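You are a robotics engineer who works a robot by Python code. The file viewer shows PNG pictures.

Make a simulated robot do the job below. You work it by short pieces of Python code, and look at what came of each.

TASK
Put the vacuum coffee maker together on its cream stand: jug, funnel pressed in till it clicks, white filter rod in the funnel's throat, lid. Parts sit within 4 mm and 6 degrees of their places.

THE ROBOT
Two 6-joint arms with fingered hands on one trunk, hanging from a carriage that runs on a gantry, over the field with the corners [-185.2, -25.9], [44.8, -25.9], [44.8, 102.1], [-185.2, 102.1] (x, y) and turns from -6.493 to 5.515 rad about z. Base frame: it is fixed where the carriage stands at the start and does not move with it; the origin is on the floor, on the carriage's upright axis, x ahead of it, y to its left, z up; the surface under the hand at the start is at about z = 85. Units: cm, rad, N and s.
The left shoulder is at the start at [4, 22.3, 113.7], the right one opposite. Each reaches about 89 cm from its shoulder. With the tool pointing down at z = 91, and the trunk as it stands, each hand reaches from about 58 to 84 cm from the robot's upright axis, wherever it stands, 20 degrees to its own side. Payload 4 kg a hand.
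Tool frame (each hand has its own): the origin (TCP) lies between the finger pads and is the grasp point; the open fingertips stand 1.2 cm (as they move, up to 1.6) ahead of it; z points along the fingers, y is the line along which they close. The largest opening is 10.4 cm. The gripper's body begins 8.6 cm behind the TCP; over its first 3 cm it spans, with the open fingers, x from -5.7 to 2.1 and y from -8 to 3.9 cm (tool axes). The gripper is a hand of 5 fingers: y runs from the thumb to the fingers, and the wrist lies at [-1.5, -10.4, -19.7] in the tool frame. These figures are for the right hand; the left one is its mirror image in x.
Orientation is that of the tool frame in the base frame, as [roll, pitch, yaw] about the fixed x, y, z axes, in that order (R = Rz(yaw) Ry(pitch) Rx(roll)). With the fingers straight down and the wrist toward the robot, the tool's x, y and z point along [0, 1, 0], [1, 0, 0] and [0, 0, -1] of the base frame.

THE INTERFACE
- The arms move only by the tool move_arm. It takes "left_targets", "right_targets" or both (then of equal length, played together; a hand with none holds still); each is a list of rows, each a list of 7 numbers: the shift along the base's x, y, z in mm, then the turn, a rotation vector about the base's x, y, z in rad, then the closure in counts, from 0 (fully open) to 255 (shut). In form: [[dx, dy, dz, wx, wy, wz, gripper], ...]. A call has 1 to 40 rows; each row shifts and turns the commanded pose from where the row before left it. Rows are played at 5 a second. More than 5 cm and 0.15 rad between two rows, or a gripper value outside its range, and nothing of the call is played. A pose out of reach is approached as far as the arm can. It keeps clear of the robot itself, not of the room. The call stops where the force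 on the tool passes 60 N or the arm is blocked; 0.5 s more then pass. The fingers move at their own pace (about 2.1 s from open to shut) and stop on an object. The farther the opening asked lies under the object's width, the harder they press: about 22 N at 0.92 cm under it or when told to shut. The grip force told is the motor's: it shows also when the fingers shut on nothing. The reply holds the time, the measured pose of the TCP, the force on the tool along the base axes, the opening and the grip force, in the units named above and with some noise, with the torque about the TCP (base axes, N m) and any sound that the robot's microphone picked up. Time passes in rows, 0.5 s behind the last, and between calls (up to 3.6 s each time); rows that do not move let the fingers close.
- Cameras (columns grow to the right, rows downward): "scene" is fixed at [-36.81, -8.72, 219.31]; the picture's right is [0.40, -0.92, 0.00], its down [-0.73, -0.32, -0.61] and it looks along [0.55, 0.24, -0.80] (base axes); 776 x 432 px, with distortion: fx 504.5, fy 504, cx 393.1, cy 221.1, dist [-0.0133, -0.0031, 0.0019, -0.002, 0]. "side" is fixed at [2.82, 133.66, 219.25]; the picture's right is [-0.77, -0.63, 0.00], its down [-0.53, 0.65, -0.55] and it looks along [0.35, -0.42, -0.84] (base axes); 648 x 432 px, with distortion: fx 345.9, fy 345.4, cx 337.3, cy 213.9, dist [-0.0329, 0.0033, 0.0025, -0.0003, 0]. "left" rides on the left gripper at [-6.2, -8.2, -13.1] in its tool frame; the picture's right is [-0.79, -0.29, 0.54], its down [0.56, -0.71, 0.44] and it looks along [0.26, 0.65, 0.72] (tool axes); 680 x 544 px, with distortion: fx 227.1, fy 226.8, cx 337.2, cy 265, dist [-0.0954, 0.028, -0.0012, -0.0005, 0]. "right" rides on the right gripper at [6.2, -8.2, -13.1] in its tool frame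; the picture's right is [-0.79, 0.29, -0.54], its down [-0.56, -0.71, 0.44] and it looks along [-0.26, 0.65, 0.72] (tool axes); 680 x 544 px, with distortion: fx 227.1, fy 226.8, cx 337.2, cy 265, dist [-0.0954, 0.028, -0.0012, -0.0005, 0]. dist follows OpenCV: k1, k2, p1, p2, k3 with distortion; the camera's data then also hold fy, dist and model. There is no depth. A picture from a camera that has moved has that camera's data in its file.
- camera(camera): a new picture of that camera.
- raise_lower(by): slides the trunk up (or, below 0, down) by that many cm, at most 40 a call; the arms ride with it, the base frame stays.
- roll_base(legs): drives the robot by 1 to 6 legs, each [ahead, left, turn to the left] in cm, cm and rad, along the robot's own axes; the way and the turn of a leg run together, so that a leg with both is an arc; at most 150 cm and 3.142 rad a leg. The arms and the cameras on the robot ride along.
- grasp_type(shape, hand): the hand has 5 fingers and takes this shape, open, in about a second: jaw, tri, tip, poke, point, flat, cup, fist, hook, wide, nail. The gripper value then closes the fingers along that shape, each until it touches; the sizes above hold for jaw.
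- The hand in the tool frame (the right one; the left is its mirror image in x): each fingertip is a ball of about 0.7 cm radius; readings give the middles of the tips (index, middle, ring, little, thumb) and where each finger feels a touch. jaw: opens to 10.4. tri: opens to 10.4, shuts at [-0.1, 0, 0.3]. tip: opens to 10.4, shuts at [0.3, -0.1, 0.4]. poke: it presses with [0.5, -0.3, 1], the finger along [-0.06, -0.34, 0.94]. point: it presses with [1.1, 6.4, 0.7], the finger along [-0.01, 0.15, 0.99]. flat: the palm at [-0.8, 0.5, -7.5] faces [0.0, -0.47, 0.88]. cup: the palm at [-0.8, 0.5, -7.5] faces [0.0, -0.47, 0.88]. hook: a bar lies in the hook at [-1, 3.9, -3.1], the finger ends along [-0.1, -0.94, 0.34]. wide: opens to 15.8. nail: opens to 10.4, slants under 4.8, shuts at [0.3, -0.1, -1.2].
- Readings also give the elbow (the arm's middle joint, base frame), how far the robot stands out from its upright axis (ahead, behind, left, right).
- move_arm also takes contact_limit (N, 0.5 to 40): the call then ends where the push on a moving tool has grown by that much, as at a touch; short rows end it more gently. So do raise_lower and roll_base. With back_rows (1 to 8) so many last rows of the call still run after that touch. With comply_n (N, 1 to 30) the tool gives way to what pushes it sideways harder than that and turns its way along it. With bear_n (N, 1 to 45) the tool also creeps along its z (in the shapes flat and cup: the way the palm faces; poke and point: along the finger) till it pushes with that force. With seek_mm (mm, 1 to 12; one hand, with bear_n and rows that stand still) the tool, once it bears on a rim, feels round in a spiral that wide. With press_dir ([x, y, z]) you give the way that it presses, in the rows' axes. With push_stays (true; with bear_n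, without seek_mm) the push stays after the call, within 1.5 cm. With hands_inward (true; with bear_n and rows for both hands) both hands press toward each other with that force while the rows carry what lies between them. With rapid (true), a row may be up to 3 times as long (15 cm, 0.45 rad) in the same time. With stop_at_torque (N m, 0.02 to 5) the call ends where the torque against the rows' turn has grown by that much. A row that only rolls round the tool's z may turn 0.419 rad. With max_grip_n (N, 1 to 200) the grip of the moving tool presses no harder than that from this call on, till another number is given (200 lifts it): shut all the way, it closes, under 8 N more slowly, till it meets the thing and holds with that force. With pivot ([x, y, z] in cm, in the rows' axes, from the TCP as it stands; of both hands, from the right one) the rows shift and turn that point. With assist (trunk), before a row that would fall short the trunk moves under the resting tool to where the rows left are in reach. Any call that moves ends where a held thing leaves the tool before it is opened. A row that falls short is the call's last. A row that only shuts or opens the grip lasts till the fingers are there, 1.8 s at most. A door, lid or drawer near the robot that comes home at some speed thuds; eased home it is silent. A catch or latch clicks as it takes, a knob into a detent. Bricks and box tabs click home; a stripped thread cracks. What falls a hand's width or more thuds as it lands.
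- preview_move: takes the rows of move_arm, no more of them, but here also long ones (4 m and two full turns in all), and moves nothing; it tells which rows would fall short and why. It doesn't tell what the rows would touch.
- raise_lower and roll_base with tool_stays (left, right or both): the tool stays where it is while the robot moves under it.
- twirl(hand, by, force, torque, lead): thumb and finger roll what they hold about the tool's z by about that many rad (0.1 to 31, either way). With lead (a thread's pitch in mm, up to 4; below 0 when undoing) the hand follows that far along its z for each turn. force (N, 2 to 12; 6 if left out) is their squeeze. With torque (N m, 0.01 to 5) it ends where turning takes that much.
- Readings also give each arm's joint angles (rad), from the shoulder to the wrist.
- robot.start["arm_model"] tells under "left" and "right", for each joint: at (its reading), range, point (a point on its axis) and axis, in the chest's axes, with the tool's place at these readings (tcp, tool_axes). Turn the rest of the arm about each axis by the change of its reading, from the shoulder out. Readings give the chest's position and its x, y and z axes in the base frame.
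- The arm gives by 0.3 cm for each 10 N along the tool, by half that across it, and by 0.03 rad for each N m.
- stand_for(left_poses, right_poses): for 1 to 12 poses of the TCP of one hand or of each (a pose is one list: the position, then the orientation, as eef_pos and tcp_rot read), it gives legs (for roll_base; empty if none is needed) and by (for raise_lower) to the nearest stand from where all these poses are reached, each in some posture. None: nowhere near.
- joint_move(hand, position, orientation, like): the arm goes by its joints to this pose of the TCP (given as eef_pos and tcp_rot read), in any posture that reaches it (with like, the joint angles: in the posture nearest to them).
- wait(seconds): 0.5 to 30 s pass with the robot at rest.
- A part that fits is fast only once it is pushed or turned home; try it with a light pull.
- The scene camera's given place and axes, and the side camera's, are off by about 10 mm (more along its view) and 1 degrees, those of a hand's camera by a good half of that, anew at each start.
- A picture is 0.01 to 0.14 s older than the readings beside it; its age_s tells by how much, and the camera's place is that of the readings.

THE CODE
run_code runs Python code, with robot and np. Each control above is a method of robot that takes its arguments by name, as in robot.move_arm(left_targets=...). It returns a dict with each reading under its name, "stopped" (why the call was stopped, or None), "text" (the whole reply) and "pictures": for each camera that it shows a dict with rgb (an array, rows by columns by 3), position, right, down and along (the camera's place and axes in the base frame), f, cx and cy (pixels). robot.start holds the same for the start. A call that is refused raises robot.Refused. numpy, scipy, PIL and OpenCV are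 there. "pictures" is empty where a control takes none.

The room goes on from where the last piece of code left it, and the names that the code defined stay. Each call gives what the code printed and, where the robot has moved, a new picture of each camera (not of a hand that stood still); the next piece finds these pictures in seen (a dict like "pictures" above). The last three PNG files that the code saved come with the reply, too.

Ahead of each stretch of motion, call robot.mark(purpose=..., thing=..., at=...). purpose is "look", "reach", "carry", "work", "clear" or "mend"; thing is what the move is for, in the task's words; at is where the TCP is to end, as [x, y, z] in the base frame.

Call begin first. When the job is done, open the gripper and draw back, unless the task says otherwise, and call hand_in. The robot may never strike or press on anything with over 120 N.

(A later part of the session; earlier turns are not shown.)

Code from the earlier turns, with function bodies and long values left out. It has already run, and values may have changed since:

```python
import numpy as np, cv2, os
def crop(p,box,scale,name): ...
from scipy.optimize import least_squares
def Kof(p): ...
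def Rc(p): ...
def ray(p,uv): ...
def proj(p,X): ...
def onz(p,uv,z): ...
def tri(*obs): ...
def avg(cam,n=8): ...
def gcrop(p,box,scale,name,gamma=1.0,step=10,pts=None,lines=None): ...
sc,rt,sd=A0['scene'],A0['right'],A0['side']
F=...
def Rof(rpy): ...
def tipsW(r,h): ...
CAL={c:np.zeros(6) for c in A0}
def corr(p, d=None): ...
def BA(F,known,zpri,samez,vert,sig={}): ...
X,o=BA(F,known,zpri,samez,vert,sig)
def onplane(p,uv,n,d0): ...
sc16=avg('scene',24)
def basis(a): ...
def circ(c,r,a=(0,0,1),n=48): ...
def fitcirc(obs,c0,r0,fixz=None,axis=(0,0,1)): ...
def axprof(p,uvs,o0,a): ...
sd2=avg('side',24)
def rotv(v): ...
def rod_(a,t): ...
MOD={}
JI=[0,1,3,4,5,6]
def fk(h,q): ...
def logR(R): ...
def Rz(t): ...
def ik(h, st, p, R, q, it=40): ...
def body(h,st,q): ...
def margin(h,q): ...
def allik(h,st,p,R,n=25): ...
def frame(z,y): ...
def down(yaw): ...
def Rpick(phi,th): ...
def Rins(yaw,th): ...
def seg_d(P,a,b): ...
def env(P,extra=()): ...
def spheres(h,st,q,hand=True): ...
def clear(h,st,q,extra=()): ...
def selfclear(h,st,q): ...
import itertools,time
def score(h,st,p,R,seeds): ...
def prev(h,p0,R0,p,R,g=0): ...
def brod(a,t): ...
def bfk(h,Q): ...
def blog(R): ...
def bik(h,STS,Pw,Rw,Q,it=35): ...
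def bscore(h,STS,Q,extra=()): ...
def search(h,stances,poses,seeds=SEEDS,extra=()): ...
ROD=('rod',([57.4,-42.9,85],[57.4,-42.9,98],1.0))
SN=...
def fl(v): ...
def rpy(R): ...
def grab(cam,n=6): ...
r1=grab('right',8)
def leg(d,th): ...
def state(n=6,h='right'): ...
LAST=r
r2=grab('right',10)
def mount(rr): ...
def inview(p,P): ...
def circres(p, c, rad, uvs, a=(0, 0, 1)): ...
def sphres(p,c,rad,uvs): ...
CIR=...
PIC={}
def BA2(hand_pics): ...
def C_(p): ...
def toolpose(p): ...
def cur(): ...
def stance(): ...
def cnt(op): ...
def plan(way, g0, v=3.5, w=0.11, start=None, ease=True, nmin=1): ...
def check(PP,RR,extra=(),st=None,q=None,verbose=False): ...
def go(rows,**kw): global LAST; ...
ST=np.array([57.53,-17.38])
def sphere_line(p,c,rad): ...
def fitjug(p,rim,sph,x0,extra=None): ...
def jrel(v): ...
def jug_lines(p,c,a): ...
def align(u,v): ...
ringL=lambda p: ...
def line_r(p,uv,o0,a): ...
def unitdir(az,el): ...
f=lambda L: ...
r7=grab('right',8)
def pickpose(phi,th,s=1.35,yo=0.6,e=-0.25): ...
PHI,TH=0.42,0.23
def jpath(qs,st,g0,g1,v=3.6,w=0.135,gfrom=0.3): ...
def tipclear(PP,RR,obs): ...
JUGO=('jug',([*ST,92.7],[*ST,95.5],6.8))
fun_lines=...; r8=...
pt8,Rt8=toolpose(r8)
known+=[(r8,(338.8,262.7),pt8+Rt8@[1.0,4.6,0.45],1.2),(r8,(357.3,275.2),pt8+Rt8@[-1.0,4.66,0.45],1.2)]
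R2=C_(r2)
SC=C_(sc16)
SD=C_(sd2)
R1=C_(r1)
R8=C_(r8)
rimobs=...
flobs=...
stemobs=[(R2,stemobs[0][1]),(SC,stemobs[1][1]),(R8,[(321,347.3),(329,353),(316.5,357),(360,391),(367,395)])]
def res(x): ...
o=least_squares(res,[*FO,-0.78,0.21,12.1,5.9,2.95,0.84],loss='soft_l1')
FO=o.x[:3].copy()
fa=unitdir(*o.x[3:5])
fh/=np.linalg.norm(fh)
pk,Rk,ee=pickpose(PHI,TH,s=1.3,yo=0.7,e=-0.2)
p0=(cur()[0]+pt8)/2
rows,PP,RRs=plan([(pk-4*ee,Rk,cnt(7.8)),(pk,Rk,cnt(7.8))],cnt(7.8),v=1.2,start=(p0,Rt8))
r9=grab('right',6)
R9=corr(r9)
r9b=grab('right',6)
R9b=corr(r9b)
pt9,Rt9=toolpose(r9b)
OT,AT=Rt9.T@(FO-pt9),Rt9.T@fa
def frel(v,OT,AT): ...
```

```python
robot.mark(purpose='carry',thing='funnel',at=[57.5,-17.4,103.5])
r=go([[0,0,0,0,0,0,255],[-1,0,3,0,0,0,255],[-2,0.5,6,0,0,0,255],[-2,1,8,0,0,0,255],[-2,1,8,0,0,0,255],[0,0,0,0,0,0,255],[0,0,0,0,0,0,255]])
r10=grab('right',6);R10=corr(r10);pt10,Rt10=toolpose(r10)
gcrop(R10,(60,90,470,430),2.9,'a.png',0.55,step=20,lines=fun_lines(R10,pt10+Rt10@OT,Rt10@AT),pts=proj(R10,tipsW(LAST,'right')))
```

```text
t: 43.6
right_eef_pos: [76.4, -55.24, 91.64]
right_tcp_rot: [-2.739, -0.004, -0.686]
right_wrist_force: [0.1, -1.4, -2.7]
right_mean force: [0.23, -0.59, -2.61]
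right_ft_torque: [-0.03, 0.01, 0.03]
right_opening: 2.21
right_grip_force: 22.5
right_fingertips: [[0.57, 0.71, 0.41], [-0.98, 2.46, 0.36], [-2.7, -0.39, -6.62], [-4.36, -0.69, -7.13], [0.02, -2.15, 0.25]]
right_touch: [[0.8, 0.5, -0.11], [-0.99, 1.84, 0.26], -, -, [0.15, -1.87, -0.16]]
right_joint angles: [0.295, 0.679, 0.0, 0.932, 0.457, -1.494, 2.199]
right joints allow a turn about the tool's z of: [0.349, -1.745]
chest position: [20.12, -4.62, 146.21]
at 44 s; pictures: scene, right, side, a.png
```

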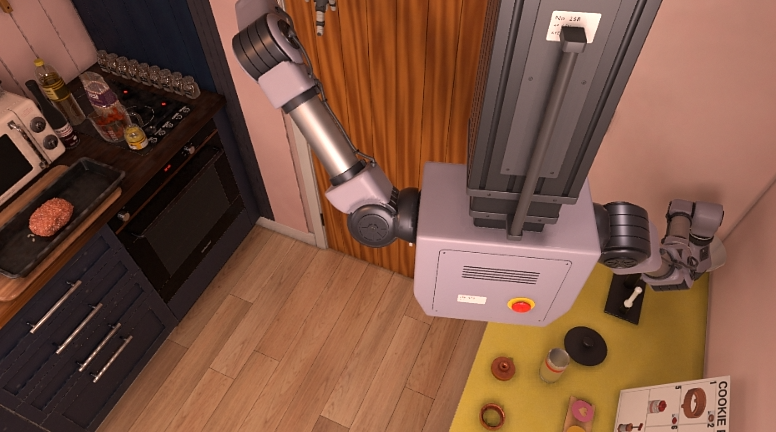

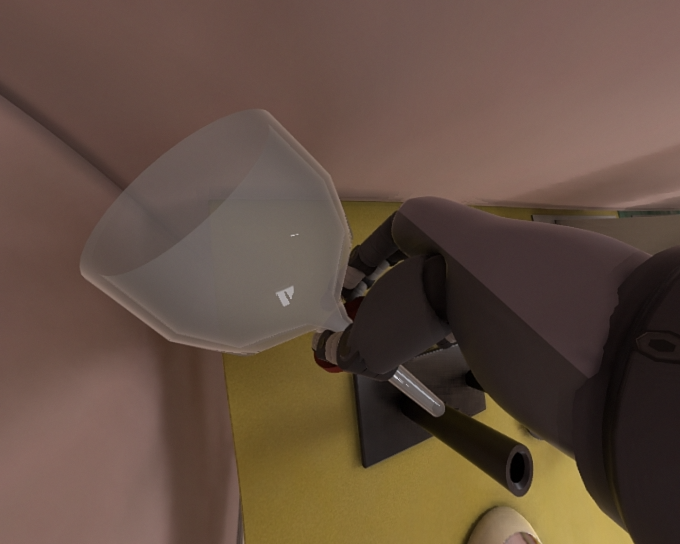

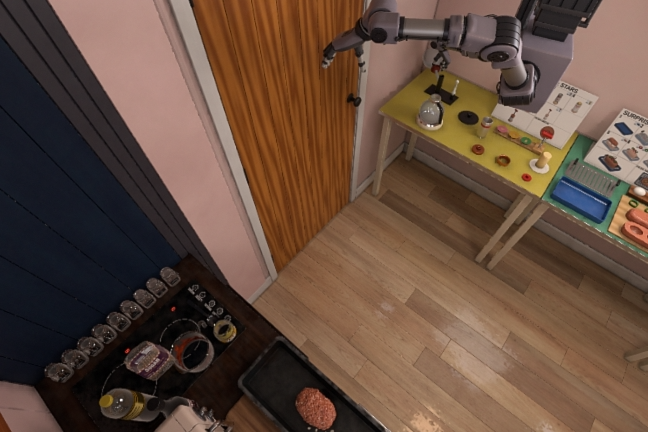

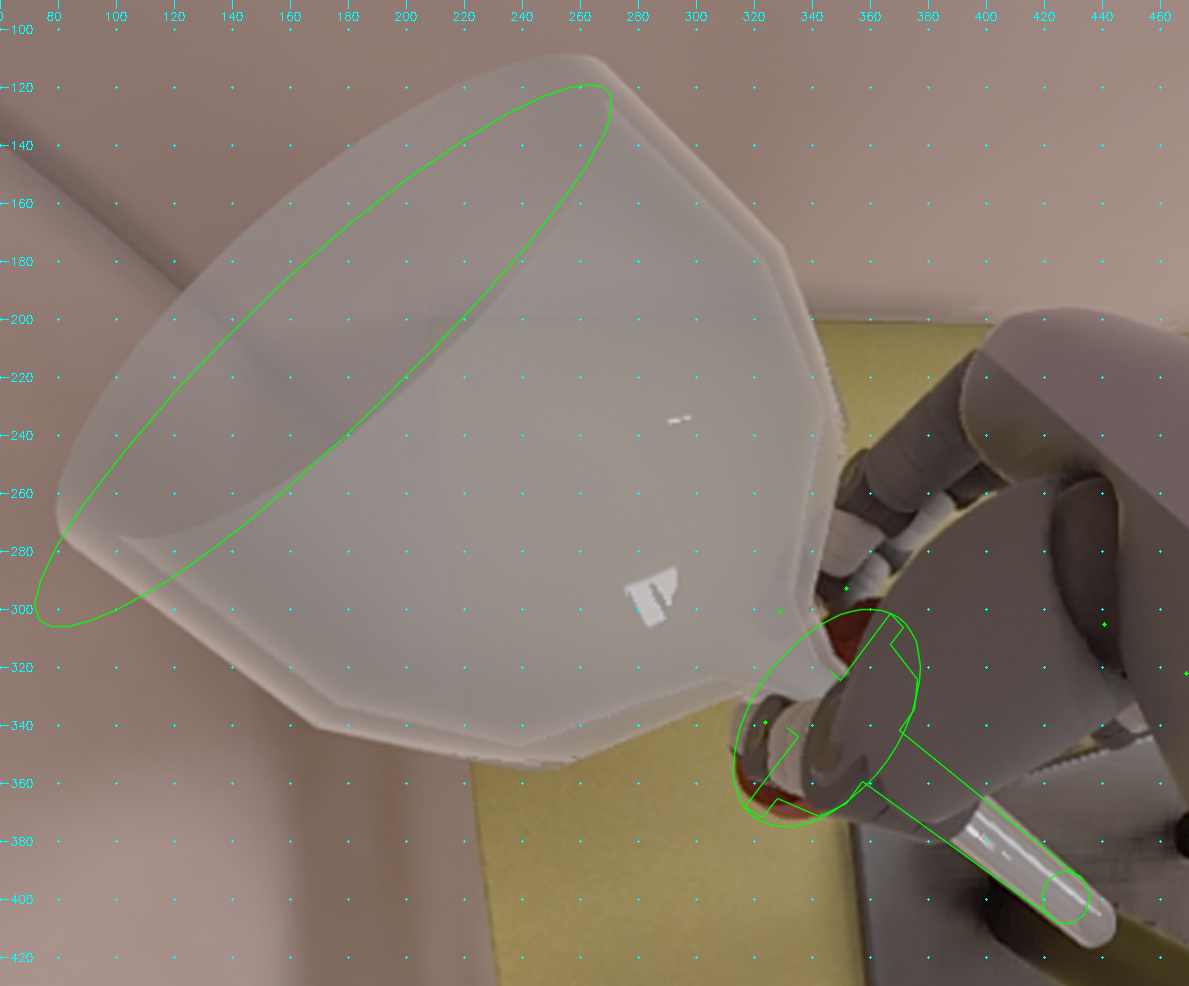

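```python
PS=np.array([0,0.45,1.85,4.45,8,12.1]);PRr=np.array([0.85,0.86,1.5,4.7,6.12,5.9])
def silres(p,O,a,uvs):
    out=[]
    for uv in uvs:
        o,d=ray(p,uv);t=np.linspace(3,45,1700);W=o+np.outer(t,d)-O;s=W@a;rho=np.linalg.norm(W-np.outer(s,a),axis=1)
        ok=(s>0.3)&(s<12.1);g=np.where(ok,rho-np.interp(s,PS,PRr),99);i=g.argmin();out.append(g[i]/t[i]*p['f']*0.85)
    return np.array(out)
def fitfun(p,O0,a0,rim=(),sil=(),fla=(),stem=(),more=None):
    u,v,a0=basis(a0)
    def un(x):
        a=a0+x[3]*u+x[4]*v;return x[:3],a/np.linalg.norm(a)
    def res(x):
        O,a=un(x);r=[]
        if len(rim): r+=list(circres(p,O+12.1*a,5.9,rim,a))
        if len(sil): r+=list(silres(p,O,a,sil))
        if len(fla): r+=list(circres(p,O,2.95,fla,a))
        for uv in stem: r.append((abs(line_r(p,uv,O,a))-0.815)*10)
        if more: r+=list(more(O,a))
        return np.array(r)
    o=least_squares(res,np.r_[O0,0,0],loss='soft_l1',diff_step=None,x_scale=[1,1,1,.1,.1]);return *un(o.x),o.fun.round(1)
O,a,e=fitfun(R10,pt10+Rt10@OT,Rt10@AT,rim=[(79.3,266),(86,240),(110,203),(150,163),(200,127),(240,111),(259,108.5),(110,276),(160,251),(220,201)],sil=[(300,143.5),(329,174),(342,208),(352,241),(344,281),(120,304),(169,340),(210,349),(250,356),(290,341)],fla=[(360,297),(330,371.5)],stem=[(400,365),(420,382),(440,399.5),(392,383.5),(410,398),(428,413)])
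print(O,a,e);OT,AT=Rt10.T@(O-pt10),Rt10.T@a;print(OT,AT,[frel(v,OT,AT) for v in LAST['right_fingertips']],[frel(v,OT,AT) for v in [[0.8,0.5,-0.11],[-0.99,1.84,0.26],[0.15,-1.87,-0.16]]])
print('tip',O-13.3*a,'rim ctr',O+12.1*a, 'rim ymin',(O+12.1*a)[1]-5.9*np.sqrt(1-a[1]**2))
gcrop(R10,(60,90,470,430),2.9,'a.png',0.55,step=20,lines=fun_lines(R10,O,a,sel=((0,2.95),(12.1,5.9),(-13.3,0.82),(8,6.12),(4.45,4.7))))
```

```text
[ 76.181 -54.021  91.778] [ 0.672 -0.726  0.146] [ 1.1  0.9 -0.4 -0.4 -0.5  0.9  0.4  1.4  1.   0.5  0.4  0.2  0.8 -0.4 -1.4  0.5  0.3  1.2  1.1 -0.4 -2.   4.7 -0.1  0.4  0.6 -0.5 -0.5 -0. ]
[-0.882 -0.625  0.118] [ 0.98   0.069 -0.185] [(1.46, 1.36), (0.07, 3.09), (-0.52, 6.96), (-2.08, 7.77), (0.75, 1.61)] [(1.77, 1.01), (0.04, 2.47), (0.98, 1.32)]
tip [ 67.242 -44.368  89.833] rim ctr [ 84.314 -62.804  93.549] rim ymin -66.86224015119842
at 44 s; pictures: a.png
```

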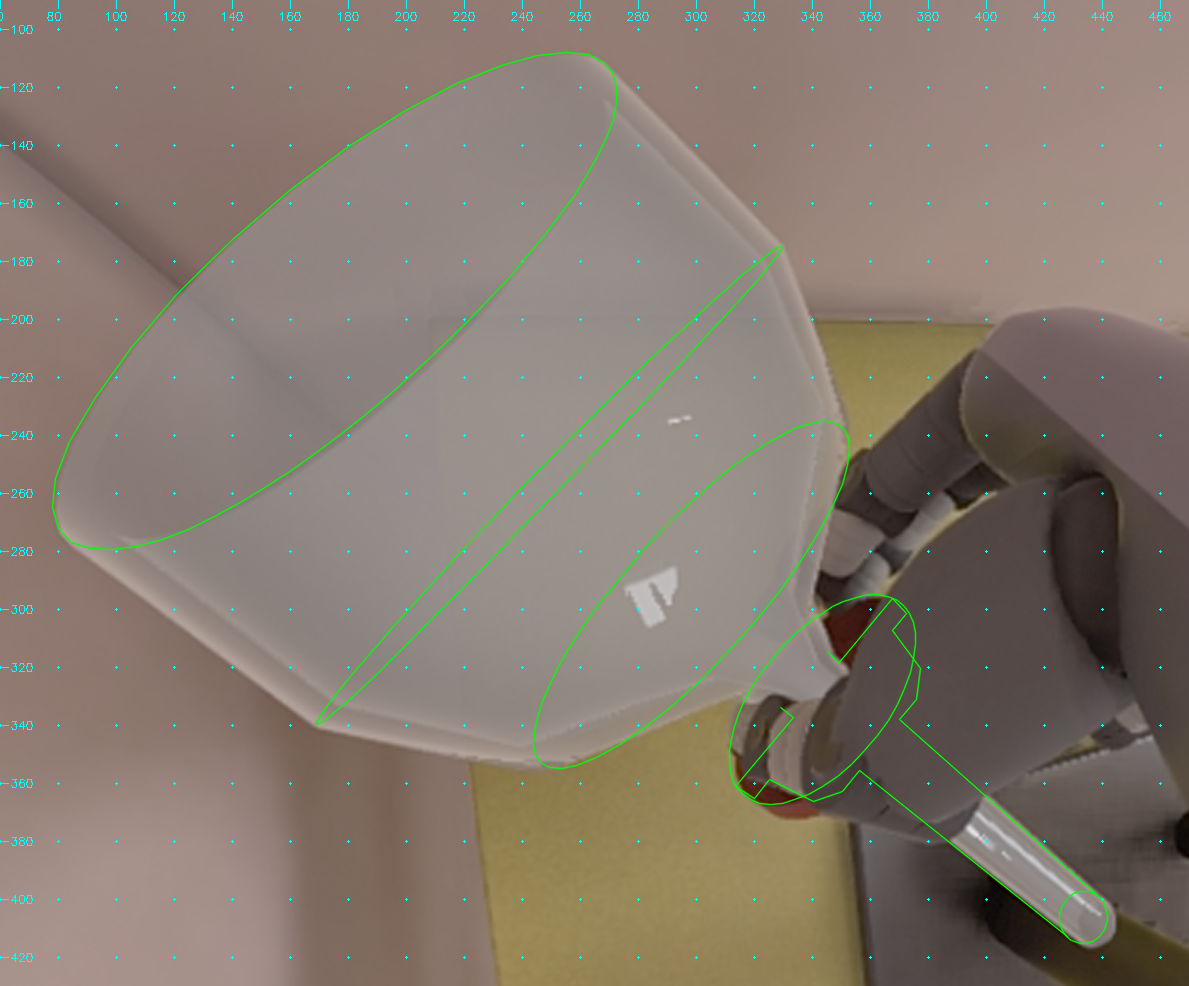

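```python
JM=np.array([57.45,-17.37,101.55])
def inspose(yaw,zO,OT,AT,xy=None):
    R=Rins(yaw,0.2);R=align(R@AT,[0,0,1])@R
    xy=JM[:2] if xy is None else xy
    return np.array([*xy,zO])-R@OT,R
stances=[s for s in itertools.product([0,4,8,12],[0,5,10,15],[0.1,0.2,0.3,0.4],[146.2])]
iy=(1.0,1.2,1.4,1.6,1.8)
T={'ins':[inspose(y,101.8,OT,AT) for y in iy],'ins_hi':[inspose(y,117,OT,AT) for y in iy]}
yaws=[-0.5,0,0.5,1,1.5]
for n,p in {'rod':[57.05,-42.75,98],'rodhi0':[57.05,-42.75,112],'rodpl':[*ST,112],'rodhi':[*ST,128],'lid':[41.2,-34.4,88],'lidpl':[*ST,118],'lidhi':[*ST,123]}.items(): T[n]=[(p,down(y)) for y in yaws]
RES={}
for n in T:
    s,Q=search('right',stances,T[n],SN,extra=[ROD] if n[:3]=='ins' else [])
    s[Q[...,5]>0]=-99;RES[n]=(s,Q)
si=np.minimum(RES['ins'][0].max(2),RES['ins_hi'][0].max(2))
M=np.c_[si.max(1),np.array([RES[n][0].max((1,2)) for n in list(T)[2:]]).T]
print(list(T)[1:])
for i in np.argsort(-M.min(1))[:14]: print(stances[i],M[i].round(1),si[i].round(1))
```

```text
['ins_hi', 'rod', 'rodhi0', 'rodpl', 'rodhi', 'lid', 'lidpl', 'lidhi']
(4, 15, 0.1, 146.2) [ 6.4 10.5 16.2 12.9  7.5  7.3 11.  10.1] [-99.  -99.    6.4   6.1 -99. ]
(8, 10, 0.1, 146.2) [ 6.1 10.5  9.2 11.5  6.7  7.3  9.7  8.7] [-99.  -99.    0.8   6.1   2.6]
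(0, 10, 0.2, 146.2) [ 6.1 10.5 15.9 13.4  7.5  7.3 11.6  9.3] [-99.  -99.    5.1   6.1   2.7]
(0, 15, 0.2, 146.2) [ 6.1 10.5 13.3 15.  11.5  7.3 13.5 11.8] [-99.  -99.    0.2   6.1 -99. ]
(0, 0, 0.3, 146.2) [ 6.1 10.4  8.2 11.9  6.1  7.3  9.5  7.4] [-99.    2.    2.1   6.1   2.6]
(0, 15, 0.1, 146.2) [ 9.9 10.5 18.1 13.4  5.9  7.3 10.4  7.8] [  2.2   4.5   9.9   6.1 -99. ]
(4, 5, 0.2, 146.2) [ 6.1 10.5  9.2 11.6  5.8  7.3  9.7  8. ] [-99.    1.2   0.9   6.1   2.6]
(8, 15, 0.1, 146.2) [ 4.8 10.4 10.5 13.2 10.6  7.3 11.5 10.7] [-99.  -99.  -99.    4.8   2.6]
(4, 10, 0.1, 146.2) [ 6.7 10.5 16.7 11.3  4.8  7.3  7.9  5.4] [2.9 2.3 6.7 6.1 2.6]
(12, 5, 0.1, 146.2) [ 6.1 10.5  8.2  7.   3.7  7.3  5.   4. ] [-99.    1.7 -99.    6.1   2.6]
(0, 5, 0.2, 146.2) [ 6.1 10.5 13.3 11.3  3.6  7.3  7.7  5.6] [2.2 2.9 4.9 6.1 2.6]
(8, 5, 0.1, 146.2) [ 6.1 10.5 11.8  8.3  4.3  7.3  5.3  3.3] [1.9 3.4 4.1 6.1 2.6]
(4, 10, 0.2, 146.2) [ 2.9 10.4  9.2 13.2 10.6  7.3 11.5 10.7] [-99.  -99.  -99.    2.9   2.6]
(4, 0, 0.2, 146.2) [ 6.1 10.4  8.3  8.4  4.5  7.3  5.1  2.8] [1.3 4.  4.1 6.1 2.6]
at 44 s; pictures: none, as the robot has not moved
```

```python
stB=(3,10,0.12,146.2);YI=1.45
st=stance();qA,_=ik('right',st,*cur(),np.array(LAST['right_joint angles']))
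pi_,Ri_=inspose(YI,117.5,OT,AT)
qI,e=ik('right',stB,pi_,Ri_,np.array([-0.09,0.44,0,1.94,1.4,-0.72,0.48]));print(qI,e)
for z in (117.5,110,101.5):
    q_,e=ik('right',stB,*inspose(YI,z,OT,AT),qI);b=body('right',stB,q_);print(z,q_.round(2),[v.round(1) for v in bscore('right',np.array([stB]),q_[None],[ROD])],b[2][3].round(0),b[2][5].round(0))
def funclear(PP,RR,OT,AT,obs,verbose=False):
    out=[]
    for p,R in zip(PP,RR):
        O=p+R@OT;a=R@AT
        P=np.vstack([circ(O+s_*a,r_,a,16) for s_,r_ in [(12.1,5.9),(8,6.12),(4.45,4.7),(0,2.95),(-5,0.82),(-9,0.82),(-11,0.82),(-13.3,0.82)]])
        D=env(P,obs);D={k:v.min() for k,v in D.items()};ks=sorted(D,key=D.get)[:3];out.append(D[ks[0]])
        if verbose: print(p.round(1),'elev',np.degrees(np.arcsin(a[2])).round(0),'tip',(O-13.3*a).round(1),[(k,round(float(D[k]),1)) for k in ks])
    return np.array(out)
p0,R0=cur();a0=R0@AT;hh=np.cross(a0,[0,0,1]);hh/=np.linalg.norm(hh)
q1,e=ik('right',st,p0+[0.2,0.3,5],rod_(hh,0.22)@R0,qA);print(q1,e)
q2,e=ik('right',st,p0+[-0.3,3.5,15],rod_(hh,0.55)@R0,q1);print(q2,e)
rows,PP,RRs=jpath([qA,q1,q2,qI],st,255,255,v=3,w=0.12)
Qs=check(PP,RRs,[ROD,JUGO]);funclear(PP,RRs,OT,AT,[ROD,JUGO],True);print(tipclear(PP,RRs,[ROD,JUGO]))
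```

```text
[-0.097  1.004  0.     1.758  2.345 -0.521  0.028] 0.008613058197220087
117.5 [-0.1   1.    0.    1.76  2.35 -0.52  0.03] [array([7.8]), array([16.7]), array([0.5])] [ 14. -40. 128.] [ 45. -36. 120.]
110 [-0.04  0.81  0.    1.56  2.28 -0.68 -0.12] [array([10.2]), array([13.8]), array([0.6])] [ 15. -36. 122.] [ 45. -36. 112.]
101.5 [ 0.07  0.64  0.    1.22  2.26 -0.87 -0.35] [array([8.9]), array([8.9]), array([0.6])] [ 17. -31. 119.] [ 45. -36. 104.]
[ 0.049  0.754  0.     1.358  0.413 -1.53   2.468] 0.0011978398510947548
[-0.149  0.818  0.     1.815  0.181 -1.674  2.768] 0.008218404946009087
n 32 ikerr 0.02 env 5.1 @ 0 jmargin 0.25 @ 7 min|q5| 0.52 maxdq 0.2 end [-0.1   1.    0.    1.76  2.35 -0.52  0.03]
[ 76.4 -55.2  91.6] elev 8.0 tip [ 67.2 -44.6  89.8] [('tube', -1.0), ('wally', 0.0), ('wallx', 1.4)]
[ 76.4 -55.6  92.3] elev 11.0 tip [ 67.3 -44.9  89.9] [('tube', -0.6), ('wally', -0.3), ('wallx', 1.5)]
[ 76.5 -55.7  94. ] elev 15.0 tip [ 67.5 -45.2  90.5] [('wally', -0.4), ('tube', -0.2), ('wallx', 1.5)]
[ 76.6 -54.9  96.7] elev 21.0 tip [ 67.9 -44.8  91.8] [('tube', -0.6), ('wally', 0.6), ('wallx', 1.5)]
[ 76.6 -53.8  99.4] elev 26.0 tip [ 68.2 -44.1  93.3] [('tube', -0.9), ('wallx', 1.6), ('wally', 1.8)]
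[ 76.5 -52.9 102.1] elev 32.0 tip [ 68.4 -43.6  94.9] [('tube', -1.1), ('wallx', 2.0), ('wally', 3.0)]
[ 76.2 -52.  104.8] elev 37.0 tip [ 68.7 -43.2  96.5] [('tube', -0.7), ('wallx', 2.5), ('wally', 4.2)]
[ 76.5 -52.2 107.4] elev 40.0 tip [ 69.1 -44.   98.4] [('tube', 1.2), ('wallx', 2.4), ('wally', 4.3)]
[ 77.1 -51.7 107.3] elev 37.0 tip [ 68.5 -44.1  98.9] [('wallx', 1.2), ('tube', 1.3), ('wally', 5.1)]
[ 77.4 -50.6 106.8] elev 34.0 tip [ 67.8 -43.6  99.1] [('wallx', 0.4), ('tube', 1.0), ('wally', 6.5)]
[ 77.6 -49.4 106.2] elev 31.0 tip [ 67.  -43.   99.1] [('wallx', -0.0), ('tube', 1.0), ('rod', 8.2)]
[ 77.6 -48.  105.5] elev 28.0 tip [ 66.2 -42.4  99.2] [('wallx', -0.2), ('tube', 1.3), ('rod', 7.5)]
[ 77.6 -46.5 105. ] elev 25.0 tip [ 65.5 -41.8  99.3] [('wallx', -0.3), ('tube', 1.9), ('rod', 6.9)]
[ 77.5 -44.9 104.6] elev 23.0 tip [ 64.8 -41.2  99.3] [('wallx', -0.1), ('tube', 2.3), ('rod', 6.4)]
[ 77.4 -43.3 104.2] elev 21.0 tip [ 64.3 -40.6  99.3] [('wallx', 0.1), ('tube', 2.7), ('rod', 6.0)]
[ 77.2 -41.7 104. ] elev 21.0 tip [ 63.9 -40.   99.4] [('wallx', 0.3), ('tube', 3.2), ('rod', 5.8)]
[ 77. -40. 104.] elev 21.0 tip [ 63.5 -39.4  99.3] [('wallx', 0.6), ('tube', 3.8), ('rod', 5.8)]
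[ 76.8 -38.2 104. ] elev 21.0 tip [ 63.4 -38.7  99.3] [('wallx', 0.9), ('tube', 4.4), ('rod', 6.0)]
[ 76.5 -36.5 104.3] elev 23.0 tip [ 63.3 -38.   99.2] [('wallx', 1.1), ('tube', 5.1), ('rod', 6.4)]
[ 76.3 -34.9 104.6] elev 25.0 tip [ 63.4 -37.2  99.1] [('wallx', 1.3), ('tube', 5.8), ('rod', 6.9)]
[ 76.1 -33.2 105.2] elev 28.0 tip [ 63.6 -36.2  99. ] [('wallx', 1.6), ('tube', 6.4), ('rod', 7.7)]
[ 75.9 -31.6 105.8] elev 31.0 tip [ 64.  -35.2  98.9] [('wallx', 1.9), ('tube', 7.1), ('rod', 8.7)]
[ 75.8 -30.1 106.6] elev 36.0 tip [ 64.6 -34.1  98.8] [('wallx', 2.3), ('tube', 8.0), ('rod', 9.9)]
[ 75.7 -28.6 107.6] elev 40.0 tip [ 65.3 -32.8  98.7] [('wallx', 2.7), ('tube', 9.0), ('jug', 10.0)]
[ 75.7 -27.2 108.6] elev 46.0 tip [ 66.3 -31.4  98.8] [('wallx', 3.1), ('jug', 9.2), ('switch', 9.7)]
[ 75.8 -26.  109.8] elev 52.0 tip [ 67.4 -29.8  99. ] [('wallx', 3.6), ('switch', 7.9), ('jug', 8.7)]
[ 76.  -24.8 111.1] elev 58.0 tip [ 68.7 -28.3  99.4] [('wallx', 4.0), ('switch', 6.1), ('jug', 8.5)]
[ 76.3 -23.8 112.5] elev 64.0 tip [ 70.3 -26.6  99.9] [('wallx', 4.4), ('switch', 4.6), ('jug', 8.8)]
[ 76.8 -22.9 113.9] elev 71.0 tip [ 72.  -25.1 100.7] [('switch', 3.9), ('wallx', 4.8), ('jug', 9.7)]
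[ 77.4 -22.3 115.4] elev 77.0 tip [ 74.  -23.6 101.7] [('switch', 3.9), ('wallx', 5.1), ('jug', 11.2)]
[ 78.2 -21.8 116.9] elev 84.0 tip [ 76.2 -22.4 102.8] [('switch', 4.4), ('wallx', 5.3), ('jug', 13.2)]
[ 78.9 -21.5 117.9] elev 88.0 tip [ 77.8 -21.8 103.7] [('switch', 4.1), ('wallx', 5.3), ('jug', 14.8)]
[ 79.2 -21.5 118.4] elev 90.0 tip [ 78.7 -21.6 104.2] [('switch', 4.1), ('wallx', 5.2), ('jug', 15.7)]
{'wallx': 3.7, 'wally': 4.1, 'table': 3.0, 'tube': 6.9, 'switch': 4.3}
at 44 s; pictures: none, as the robot has not moved
```

```python
from scipy.interpolate import CubicSpline
FS=[(12.1,5.9),(8,6.12),(4.45,4.7)]
def optpath(q_start,q_end,st,OT,AT,obs,init,K=7,N=36,cl=4.0,ramp=0.25,wup=6.0,funnel=True,wj=6.0):
    t=np.linspace(0,1,N+1);tk=np.linspace(0,1,K+2);B=Rz(st[2]);o=np.array([st[0],st[1],st[3]]);rg=MOD['right']['rng']
    STS=np.tile(st,(N+1,1))
    def Qof(x):
        Qk=np.zeros((K+2,7));Qk[0]=q_start;Qk[-1]=q_end;Qk[1:-1][:,JI]=x.reshape(K,6);return CubicSpline(tk,Qk,bc_type='natural')(t)
    def geo(Q):
        p,R,pts,axs=bfk('right',Q);p=p@B.T+o;R=B@R;return p,R
    def fclear(p,R):
        O=p+R@OT;a=R@AT;c=[]
        for s_,r_ in FS:
            C=O+s_*a;c+=[89.7-C[:,0]-r_*np.sqrt(1-a[:,0]**2+1e-6),C[:,1]+67-r_*np.sqrt(1-a[:,1]**2+1e-6)]
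        for s_ in (-13.3,-10,-7,-4):
            D=env(O+s_*a,obs);c.append(np.min(list(D.values()),0)-0.82)
        return np.array(c)
    c0=fclear(*geo(Qof(init)))[:,:1]
    def res(x):
        Q=Qof(x);p,R=geo(Q);a=R@AT;r=[]
        dR=blog(R[1:]@R[:-1].transpose(0,2,1))
        r+=[(np.diff(p,axis=0)*0.25).ravel(),(dR*7).ravel(),(np.diff(Q[:,JI],axis=0)*wj).ravel(),(np.diff(p,2,axis=0)*1.0).ravel(),(np.diff(Q[:,JI],2,axis=0)*25).ravel()]
        need=np.minimum(cl,np.minimum(c0,cl)+(cl-np.minimum(c0,cl))*np.clip(t/ramp,0,1))
        r.append((np.maximum(need-fclear(p,R),0)*2).ravel())
        s,ec,mg=bscore('right',STS,Q,obs)
        r+=[np.maximum(5-ec,0)*2,np.maximum(0.25-mg,0)*30,np.maximum(Q[:,5]+0.45,0)*30]
        r.append(np.maximum(-np.diff(a[:,2]),0)*wup*10)
        return np.concatenate(r)
    o_=least_squares(res,init,max_nfev=60);return Qof(o_.x),o_.cost
init=np.array([qA+(qI-qA)*t for t in np.linspace(0,1,9)[1:-1]]);init[:,3]+=0.4*np.sin(np.linspace(0,np.pi,9)[1:-1])
t0=time.time();Qo,cost=optpath(qA,qI,st,OT,AT,[ROD,JUGO],init[:,JI].ravel());print(cost,time.time()-t0)
rows,PP,RRs=jpath(Qo,st,255,255,v=3,w=0.12)
Qs=check(PP,RRs,[ROD,JUGO]);funclear(PP,RRs,OT,AT,[ROD,JUGO],True);print(tipclear(PP,RRs,[ROD,JUGO]));print(Qs[::3].round(2))
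```

```text
24.381504612020443 8.313458442687988
n 30 ikerr 0.0 env 5.0 @ 18 jmargin 0.25 @ 5 min|q5| 0.52 maxdq 0.17 end [-0.1   1.    0.    1.76  2.35 -0.52  0.03]
[ 76.4 -55.2  91.6] elev 8.0 tip [ 67.2 -44.6  89.8] [('tube', -1.0), ('wally', 0.0), ('wallx', 1.4)]
[ 76.6 -55.   92.3] elev 8.0 tip [ 67.8 -44.   90.4] [('tube', -1.1), ('wally', 0.1), ('wallx', 1.4)]
[ 76.8 -54.5  93.6] elev 8.0 tip [ 69.  -42.8  91.8] [('tube', -0.6), ('wally', 0.4), ('wallx', 1.6)]
[ 76.9 -53.5  95.9] elev 8.0 tip [ 70.5 -40.9  94.3] [('wally', 1.2), ('tube', 1.7), ('wallx', 2.2)]
[ 76.4 -52.3  98.5] elev 7.0 tip [ 70.9 -39.3  97. ] [('wally', 2.3), ('tube', 2.7), ('wallx', 3.1)]
[ 75.4 -50.9 100.9] elev 7.0 tip [ 69.1 -38.2  99.5] [('tube', 3.3), ('wallx', 3.7), ('wally', 3.8)]
[ 74.4 -49.5 102.3] elev 7.0 tip [ 66.7 -37.7 100.9] [('tube', 3.8), ('wallx', 4.0), ('wally', 5.3)]
[ 73.7 -48.3 102.9] elev 7.0 tip [ 64.6 -37.4 101.6] [('wallx', 4.2), ('tube', 4.5), ('wally', 6.8)]
[ 73.2 -47.2 103.3] elev 6.0 tip [ 63.  -37.3 102. ] [('wallx', 4.3), ('tube', 4.9), ('rod', 7.0)]
[ 73.  -46.  103.4] elev 6.0 tip [ 61.7 -37.4 102.2] [('wallx', 4.3), ('tube', 5.0), ('rod', 6.4)]
[ 72.9 -44.8 103.5] elev 6.0 tip [ 60.8 -37.4 102.3] [('wallx', 4.4), ('tube', 5.2), ('rod', 5.9)]
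[ 72.9 -43.5 103.5] elev 6.0 tip [ 60.1 -37.4 102.3] [('wallx', 4.4), ('tube', 5.3), ('rod', 5.7)]
[ 73.  -42.2 103.7] elev 7.0 tip [ 59.7 -37.3 102.3] [('wallx', 4.4), ('tube', 5.5), ('rod', 5.6)]
[ 73.1 -40.9 103.8] elev 8.0 tip [ 59.4 -37.2 102.3] [('wallx', 4.6), ('rod', 5.6), ('tube', 6.0)]
[ 73.2 -39.5 104.1] elev 9.0 tip [ 59.3 -37.1 102.2] [('wallx', 4.7), ('rod', 5.6), ('tube', 6.8)]
[ 73.2 -38.2 104.4] elev 11.0 tip [ 59.2 -36.9 102. ] [('wallx', 4.7), ('rod', 5.7), ('tube', 7.4)]
[ 73.3 -36.8 104.7] elev 14.0 tip [ 59.3 -36.7 101.7] [('wallx', 4.6), ('rod', 5.7), ('tube', 8.0)]
[ 73.3 -35.5 105.1] elev 18.0 tip [ 59.6 -36.4 101.3] [('wallx', 4.5), ('rod', 5.9), ('tube', 8.3)]
[ 73.3 -34.2 105.5] elev 22.0 tip [ 60.  -35.9 100.8] [('wallx', 4.4), ('rod', 6.3), ('tube', 8.6)]
[ 73.3 -33.  106.1] elev 26.0 tip [ 60.5 -35.3 100.3] [('wallx', 4.3), ('rod', 6.9), ('tube', 8.9)]
[ 73.5 -31.7 106.8] elev 31.0 tip [ 61.4 -34.5  99.8] [('wallx', 4.3), ('rod', 7.9), ('tube', 9.2)]
[ 73.7 -30.5 107.6] elev 37.0 tip [ 62.4 -33.5  99.4] [('wallx', 4.3), ('rod', 9.1), ('tube', 9.4)]
[ 74.1 -29.3 108.5] elev 43.0 tip [ 63.8 -32.4  99.2] [('wallx', 4.3), ('jug', 9.1), ('tube', 9.9)]
[ 74.6 -28.1 109.6] elev 49.0 tip [ 65.4 -31.1  99.1] [('wallx', 4.3), ('jug', 8.6), ('switch', 9.4)]
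[ 75.3 -27.  110.8] elev 56.0 tip [ 67.3 -29.7  99.3] [('wallx', 4.3), ('switch', 7.6), ('jug', 8.6)]
[ 76.  -25.9 112.1] elev 63.0 tip [ 69.3 -28.1  99.7] [('wallx', 4.3), ('switch', 5.9), ('jug', 9.0)]
[ 76.8 -24.8 113.5] elev 69.0 tip [ 71.5 -26.5 100.4] [('wallx', 4.5), ('switch', 4.8), ('jug', 9.9)]
[ 77.5 -23.7 115. ] elev 76.0 tip [ 73.8 -24.9 101.3] [('switch', 4.1), ('wallx', 4.7), ('jug', 11.3)]
[ 78.3 -22.6 116.6] elev 83.0 tip [ 76.1 -23.2 102.6] [('switch', 4.5), ('wallx', 5.1), ('jug', 13.2)]
[ 78.9 -21.8 117.8] elev 88.0 tip [ 77.8 -22.1 103.6] [('switch', 4.1), ('wallx', 5.2), ('jug', 14.8)]
[ 79.2 -21.5 118.4] elev 90.0 tip [ 78.7 -21.6 104.2] [('switch', 4.1), ('wallx', 5.2), ('jug', 15.7)]
{'wallx': 3.7, 'wally': 4.5, 'table': 3.0, 'tube': 3.4, 'switch': 4.3, 'rod': 10.4}
[[ 0.29  0.68  0.    0.93  0.46 -1.5   2.2 ]
 [ 0.22  0.75  0.    1.16  0.62 -1.65  2.52]
 [-0.    0.93  0.    1.6   0.87 -1.75  2.7 ]
 [-0.15  1.04  0.    1.77  0.98 -1.61  2.51]
 [-0.22  1.1   0.    1.81  1.09 -1.41  2.24]
 [-0.24  1.13  0.    1.81  1.26 -1.23  1.91]
 [-0.25  1.14  0.    1.8   1.45 -1.05  1.55]
 [-0.25  1.13  0.    1.79  1.66 -0.88  1.16]
 [-0.21  1.1   0.    1.77  1.9  -0.73  0.75]
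 [-0.15  1.05  0.    1.76  2.16 -0.6   0.33]
 [-0.1   1.    0.    1.76  2.35 -0.52  0.03]]
at 44 s; pictures: none, as the robot has not moved
```

```python
print(proj(R10,[X['tube_top'],X['plate_far_left']]))
qs=[qA]
for t in np.linspace(0,1,7)[1:]:
    R_=Rz(0.08*t)@rod_(hh,0.42*t)@R0@rod_(AT,0.15*t)
    q_,e=ik('right',st,p0+np.array([0,0.5*t*t,9*t**1.2]),R_,qs[-1]);qs.append(q_)
q1=qs[-1];print(q1)
init=np.array([q1+(qI-q1)*t for t in np.linspace(0,1,9)[1:-1]]);init[:,3]+=0.35*np.sin(np.linspace(0,np.pi,9)[1:-1])**0.5
Qo,cost=optpath(q1,qI,st,OT,AT,[ROD,JUGO],init[:,JI].ravel(),wup=25,cl=3.5);print(cost)
rows,PP,RRs=jpath(np.vstack([qs[:-1],Qo]),st,255,255,v=2.6,w=0.11)
Qs=check(PP,RRs,[ROD,JUGO]);funclear(PP,RRs,OT,AT,[ROD,JUGO],True);print(tipclear(PP,RRs,[ROD,JUGO]));print(Qs[::3].round(2))
gcrop(R10,(340,350,550,510),5,'a.png',0.5,step=10,pts=proj(R10,[X['tube_top'],X['plate_far_left']]))
```

```text
[[514.205 463.982]
 [360.249 463.793]]
[-0.301  0.968  0.     1.664  0.464 -1.242  2.701]
36.66862351728453
n 32 ikerr 0.01 env 4.9 @ 11 jmargin 0.22 @ 11 min|q5| 0.52 maxdq 0.21 end [-0.1   1.    0.    1.76  2.35 -0.52  0.03]
[ 76.4 -55.2  91.6] elev 8.0 tip [ 67.2 -44.6  89.8] [('tube', -1.0), ('wally', 0.0), ('wallx', 1.4)]
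[ 76.4 -55.2  92.1] elev 10.0 tip [ 67.2 -44.7  89.8] [('tube', -0.9), ('wally', 0.1), ('wallx', 1.4)]
[ 76.4 -55.2  93.3] elev 14.0 tip [ 67.1 -44.9  90.1] [('tube', -0.7), ('wally', 0.2), ('wallx', 1.5)]
[ 76.4 -55.1  95.3] elev 20.0 tip [ 67.2 -45.3  90.8] [('tube', -0.3), ('wally', 0.5), ('wallx', 1.5)]
[ 76.4 -55.   97.5] elev 25.0 tip [ 67.4 -45.6  91.7] [('tube', 0.0), ('wally', 0.8), ('wallx', 1.6)]
[ 76.1 -55.4  99.8] elev 31.0 tip [ 67.3 -46.6  92.8] [('wally', 0.8), ('tube', 0.9), ('wallx', 2.1)]
[ 76.7 -53.5 100.8] elev 33.0 tip [ 68.  -44.9  93.4] [('tube', -0.5), ('wallx', 1.7), ('wally', 2.7)]
[ 76.7 -51.  100.5] elev 33.0 tip [ 68.2 -42.3  93.2] [('tube', -0.9), ('wallx', 1.7), ('wally', 5.1)]
[ 76.8 -48.5 100.6] elev 33.0 tip [ 68.4 -39.7  93.2] [('tube', 1.0), ('wallx', 1.7), ('table', 7.5)]
[ 76.9 -46.1 100.8] elev 33.0 tip [ 68.6 -37.1  93.5] [('wallx', 1.7), ('tube', 2.9), ('table', 7.8)]
[ 76.9 -43.6 101.3] elev 33.0 tip [ 68.6 -34.6  93.9] [('wallx', 1.8), ('tube', 5.0), ('table', 8.3)]
[ 76.8 -41.2 101.8] elev 33.0 tip [ 68.6 -32.1  94.5] [('wallx', 2.0), ('tube', 6.9), ('table', 8.9)]
[ 76.5 -38.8 102.5] elev 33.0 tip [ 68.3 -29.7  95.2] [('wallx', 2.2), ('tube', 7.9), ('jug', 9.1)]
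[ 76.  -36.4 103.2] elev 33.0 tip [ 67.6 -27.6  95.8] [('wallx', 2.7), ('jug', 7.1), ('tube', 9.0)]
[ 74.9 -34.4 103.5] elev 34.0 tip [ 65.9 -26.4  95.9] [('wallx', 3.6), ('jug', 5.1), ('tube', 9.8)]
[ 73.9 -33.3 103.2] elev 36.0 tip [ 64.2 -26.5  95.3] [('jug', 4.0), ('wallx', 4.3), ('table', 9.7)]
[ 73.1 -32.6 102.8] elev 36.0 tip [ 62.7 -27.1  94.7] [('jug', 3.6), ('wallx', 4.9), ('table', 9.1)]
[ 72.6 -31.9 102.5] elev 37.0 tip [ 61.8 -27.7  94.3] [('jug', 3.6), ('wallx', 5.3), ('table', 8.6)]
[ 72.6 -30.9 102.6] elev 38.0 tip [ 61.5 -27.8  94.2] [('jug', 3.7), ('wallx', 5.2), ('table', 8.5)]
[ 73.1 -29.7 103. ] elev 39.0 tip [ 62.  -27.6  94.4] [('jug', 3.6), ('wallx', 4.9), ('table', 8.7)]
[ 73.7 -28.5 103.6] elev 41.0 tip [ 62.7 -27.2  94.6] [('jug', 3.6), ('wallx', 4.4), ('table', 9.0)]
[ 74.1 -27.4 104.2] elev 43.0 tip [ 63.4 -27.   94.8] [('jug', 3.7), ('wallx', 4.1), ('table', 9.2)]
[ 74.4 -26.5 104.7] elev 46.0 tip [ 64.1 -26.8  94.9] [('wallx', 3.9), ('jug', 4.0), ('table', 9.3)]
[ 74.8 -25.7 105.5] elev 49.0 tip [ 65.1 -26.6  95.1] [('wallx', 3.9), ('jug', 4.3), ('table', 9.6)]
[ 75.2 -24.8 106.4] elev 52.0 tip [ 66.2 -26.2  95.5] [('wallx', 3.9), ('jug', 4.8), ('table', 10.0)]
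[ 75.7 -24.1 107.6] elev 57.0 tip [ 67.6 -25.7  96. ] [('wallx', 3.8), ('jug', 5.5), ('switch', 8.7)]
[ 76.3 -23.5 108.9] elev 61.0 tip [ 69.2 -25.2  96.7] [('wallx', 3.8), ('jug', 6.5), ('switch', 6.9)]
[ 76.9 -23.  110.5] elev 67.0 tip [ 71.  -24.6  97.7] [('wallx', 3.9), ('switch', 5.1), ('jug', 7.9)]
[ 77.6 -22.5 112.3] elev 72.0 tip [ 72.9 -23.9  98.9] [('switch', 3.6), ('wallx', 4.0), ('jug', 9.5)]
[ 78.2 -22.1 114.2] elev 78.0 tip [ 74.8 -23.1 100.4] [('switch', 3.1), ('wallx', 4.3), ('jug', 11.3)]
[ 78.7 -21.7 116.2] elev 84.0 tip [ 76.7 -22.3 102.1] [('switch', 3.9), ('wallx', 4.8), ('jug', 13.3)]
[ 79.  -21.6 117.7] elev 88.0 tip [ 78.  -21.8 103.5] [('switch', 3.9), ('wallx', 5.2), ('jug', 14.9)]
[ 79.2 -21.5 118.4] elev 90.0 tip [ 78.7 -21.6 104.2] [('switch', 4.1), ('wallx', 5.2), ('jug', 15.7)]
{'wallx': 3.7, 'wally': 4.2, 'table': 3.0, 'tube': 2.8, 'switch': 4.3, 'rod': 8.6, 'jug': 10.9}
[[ 0.29  0.68  0.    0.93  0.46 -1.5   2.2 ]
 [-0.    0.79  0.    1.35  0.51 -1.42  2.42]
 [-0.3   0.96  0.    1.69  0.45 -1.23  2.71]
 [-0.31  0.85  0.    1.82  0.37 -1.19  2.76]
 [-0.34  0.75  0.    1.95  0.29 -1.14  2.77]
 [-0.41  0.69  0.    2.06  0.27 -1.07  2.57]
 [-0.44  0.73  0.    2.06  0.39 -0.96  2.26]
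 [-0.38  0.79  0.    2.02  0.67 -0.79  1.89]
 [-0.31  0.85  0.    1.96  1.07 -0.65  1.43]
 [-0.22  0.92  0.    1.88  1.58 -0.55  0.87]
 [-0.13  0.99  0.    1.79  2.15 -0.52  0.24]]
at 44 s; pictures: a.png
```

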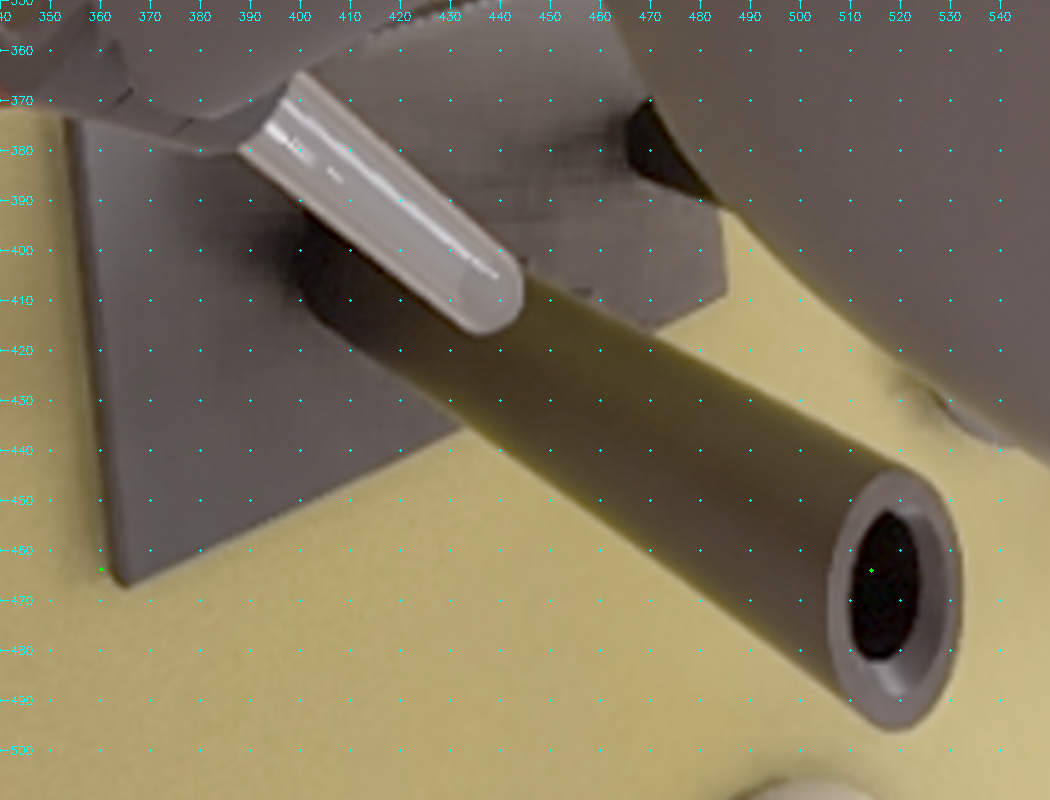

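```python
qs=[qA]
for t in np.linspace(0,1,9)[1:]:
    u=1-(1-t)**1.7
    R_=Rz(0.10*u)@rod_(hh,0.36*u)@R0@rod_(AT,0.25*t)
    q_,e=ik('right',st,p0+np.array([-1.2*t**3,2.0*t**3,15.5*t]),R_,qs[-1]);qs.append(q_)
q1=qs[-1];print(q1)
init=[]
for t in np.linspace(0,1,9)[1:-1]:
    q_=q1+(qI-q1)*t;b=body('right',st,q_);pz=np.array([min(b[0][0],73+6*t*t),b[0][1],max(b[0][2],108+8*t*t)]);init.append(ik('right',st,pz,b[1],q_)[0])
init=np.array(init)
Qo,cost=optpath(q1,qI,st,OT,AT,[ROD,JUGO],init[:,JI].ravel(),wup=12,cl=4);print(cost)
rows,PP,RRs=jpath(np.vstack([qs[:-1],Qo]),st,255,255,v=2.6,w=0.11)
Qs=check(PP,RRs,[ROD,JUGO]);funclear(PP,RRs,OT,AT,[ROD,JUGO],True);print(tipclear(PP,RRs,[ROD,JUGO]));print(Qs[::3].round(2))
print(robot.preview_move(right_targets=rows)['text'])
```

```text
[-0.465  1.234  0.     1.918  0.83  -1.162  2.769]
83.39563102863218
n 36 ikerr 0.02 env 3.1 @ 27 jmargin 0.19 @ 7 min|q5| 0.52 maxdq 0.29 end [-0.1   1.    0.    1.76  2.35 -0.52  0.03]
[ 76.4 -55.2  91.6] elev 8.0 tip [ 67.2 -44.6  89.8] [('tube', -1.0), ('wally', 0.0), ('wallx', 1.4)]
[ 76.5 -55.2  92.4] elev 10.0 tip [ 67.2 -44.7  90.1] [('tube', -0.9), ('wally', 0.1), ('wallx', 1.4)]
[ 76.3 -55.2  94.2] elev 14.0 tip [ 67.  -45.   91.1] [('tube', -0.6), ('wally', 0.2), ('wallx', 1.5)]
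[ 76.4 -55.2  96.7] elev 19.0 tip [ 67.  -45.3  92.5] [('tube', -0.3), ('wally', 0.4), ('wallx', 1.5)]
[ 76.3 -55.   99.3] elev 23.0 tip [ 66.9 -45.6  94.1] [('tube', -0.1), ('wally', 0.8), ('wallx', 1.6)]
[ 76.  -54.9 101.7] elev 26.0 tip [ 66.8 -45.8  95.8] [('tube', 0.2), ('wally', 1.1), ('wallx', 2.0)]
[ 75.9 -54.2 103.3] elev 27.0 tip [ 66.7 -45.3  97.2] [('tube', 0.1), ('wally', 1.8), ('wallx', 2.1)]
[ 76.  -51.7 103.9] elev 26.0 tip [ 66.5 -43.   98. ] [('tube', -0.0), ('wallx', 1.9), ('wally', 4.4)]
[ 75.6 -49.3 104. ] elev 24.0 tip [ 65.7 -40.7  98.5] [('tube', 1.5), ('wallx', 2.2), ('wally', 6.9)]
[ 74.7 -46.9 104. ] elev 22.0 tip [ 64.3 -38.5  99.1] [('wallx', 2.9), ('tube', 3.0), ('rod', 6.5)]
[ 74.1 -44.5 104.4] elev 21.0 tip [ 63.  -36.9  99.7] [('wallx', 3.4), ('tube', 4.7), ('rod', 6.6)]
[ 74.  -42.  105.1] elev 21.0 tip [ 62.4 -35.3 100.5] [('wallx', 3.4), ('tube', 6.6), ('rod', 7.7)]
[ 73.9 -39.7 106.1] elev 21.0 tip [ 61.8 -33.9 101.5] [('wallx', 3.5), ('tube', 8.4), ('rod', 8.8)]
[ 73.8 -37.5 107.3] elev 21.0 tip [ 61.2 -32.7 102.6] [('wallx', 3.6), ('jug', 9.8), ('rod', 10.0)]
[ 73.9 -35.6 109. ] elev 22.0 tip [ 61.  -32.  104.1] [('wallx', 3.6), ('jug', 9.9), ('rod', 11.2)]
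[ 73.9 -33.8 110.7] elev 22.0 tip [ 60.7 -31.6 105.7] [('wallx', 3.7), ('jug', 10.3), ('rod', 12.3)]
[ 73.9 -32.6 112.7] elev 23.0 tip [ 60.6 -31.9 107.5] [('wallx', 3.7), ('switch', 10.3), ('jug', 11.5)]
[ 73.8 -31.7 114.7] elev 23.0 tip [ 60.6 -32.4 109.4] [('wallx', 3.8), ('switch', 8.6), ('jug', 13.2)]
[ 73.7 -31.  116.8] elev 23.0 tip [ 60.6 -33.1 111.5] [('wallx', 3.9), ('switch', 7.6), ('jug', 15.1)]
[ 73.5 -30.2 119. ] elev 23.0 tip [ 60.7 -33.7 113.8] [('wallx', 4.1), ('switch', 7.0), ('rod', 17.0)]
[ 73.4 -29.3 121.4] elev 23.0 tip [ 61.1 -34.2 116.2] [('wallx', 4.3), ('switch', 6.4), ('rod', 18.9)]
[ 73.5 -28.2 123.7] elev 23.0 tip [ 61.8 -34.5 118.4] [('wallx', 4.5), ('switch', 5.4), ('rod', 20.9)]
[ 73.8 -27.1 125.8] elev 25.0 tip [ 63.  -34.5 120.1] [('wallx', 4.5), ('switch', 4.6), ('rod', 22.7)]
[ 74.1 -26.  127.3] elev 28.0 tip [ 64.4 -34.1 120.9] [('wallx', 4.5), ('switch', 4.5), ('jug', 23.5)]
[ 74.6 -25.  128.2] elev 33.0 tip [ 65.7 -33.3 120.8] [('wallx', 4.4), ('switch', 5.2), ('jug', 23.4)]
[ 75.  -24.1 128.5] elev 38.0 tip [ 66.6 -31.9 120. ] [('wallx', 4.4), ('switch', 6.0), ('jug', 22.4)]
[ 75.3 -23.1 128.5] elev 43.0 tip [ 67.4 -30.3 119.1] [('wallx', 4.4), ('switch', 6.4), ('jug', 21.1)]
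[ 75.6 -22.  128.4] elev 48.0 tip [ 68.2 -28.4 118.1] [('wallx', 4.3), ('switch', 6.4), ('jug', 19.8)]
[ 75.9 -20.6 128.2] elev 53.0 tip [ 68.9 -26.1 117.1] [('wallx', 4.3), ('switch', 6.5), ('jug', 18.6)]
[ 76.2 -19.1 127.9] elev 58.0 tip [ 69.8 -23.7 116.1] [('wallx', 4.3), ('switch', 6.5), ('jug', 17.5)]
[ 76.6 -17.6 127.3] elev 63.0 tip [ 70.8 -21.3 114.9] [('wallx', 4.3), ('switch', 6.5), ('jug', 16.7)]
[ 77.2 -16.7 125.9] elev 69.0 tip [ 72.4 -19.7 112.9] [('wallx', 4.4), ('switch', 5.9), ('jug', 15.8)]
[ 77.9 -16.9 124. ] elev 75.0 tip [ 74.2 -19.1 110.4] [('wallx', 4.4), ('switch', 4.7), ('jug', 15.2)]
[ 78.5 -18.  122.1] elev 81.0 tip [ 75.9 -19.2 108.2] [('switch', 3.9), ('wallx', 4.6), ('jug', 15.0)]
[ 78.9 -19.6 120.3] elev 86.0 tip [ 77.3 -20.2 106.1] [('switch', 3.9), ('wallx', 5.0), ('jug', 15.1)]
[ 79.1 -20.9 119. ] elev 89.0 tip [ 78.2 -21.  104.8] [('switch', 4.0), ('wallx', 5.2), ('jug', 15.5)]
[ 79.2 -21.5 118.4] elev 90.0 tip [ 78.7 -21.6 104.2] [('switch', 4.1), ('wallx', 5.2), ('jug', 15.7)]
{'wallx': 3.7, 'wally': 4.4, 'table': 3.0, 'tube': 5.3, 'switch': 2.5, 'rod': 10.9}
[[ 0.29  0.68  0.    0.93  0.46 -1.5   2.2 ]
 [-0.02  0.84  0.    1.39  0.58 -1.44  2.42]
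 [-0.45  1.22  0.    1.75  0.75 -1.14  2.79]
 [-0.47  1.23  0.    1.9   0.82 -1.15  2.78]
 [-0.35  1.12  0.    2.04  0.8  -1.32  2.58]
 [-0.25  1.11  0.    2.16  0.84 -1.41  2.37]
 [-0.22  1.36  0.    2.23  1.08 -1.29  2.19]
 [ 0.16  1.15  0.    2.25  1.18 -1.69  1.82]
 [ 0.26  1.15  0.    2.25  1.27 -1.59  1.6 ]
 [-0.04  1.5   0.    2.2   1.53 -0.83  1.5 ]
 [ 0.05  1.13  0.    2.11  1.58 -0.84  1.23]
 [ 0.02  0.97  0.    1.89  1.92 -0.7   0.57]
 [-0.1   1.    0.    1.76  2.35 -0.52  0.03]]
every row is in reach
right fingertips at the last pose, as now bent (base frame): [[80.0, -20.9, 118.9], [81.8, -21.2, 117.5], [79.5, -28.4, 116.9], [79.3, -29.2, 115.4], [77.1, -21.4, 118.2]]
at 44 s; pictures: scene, side
```

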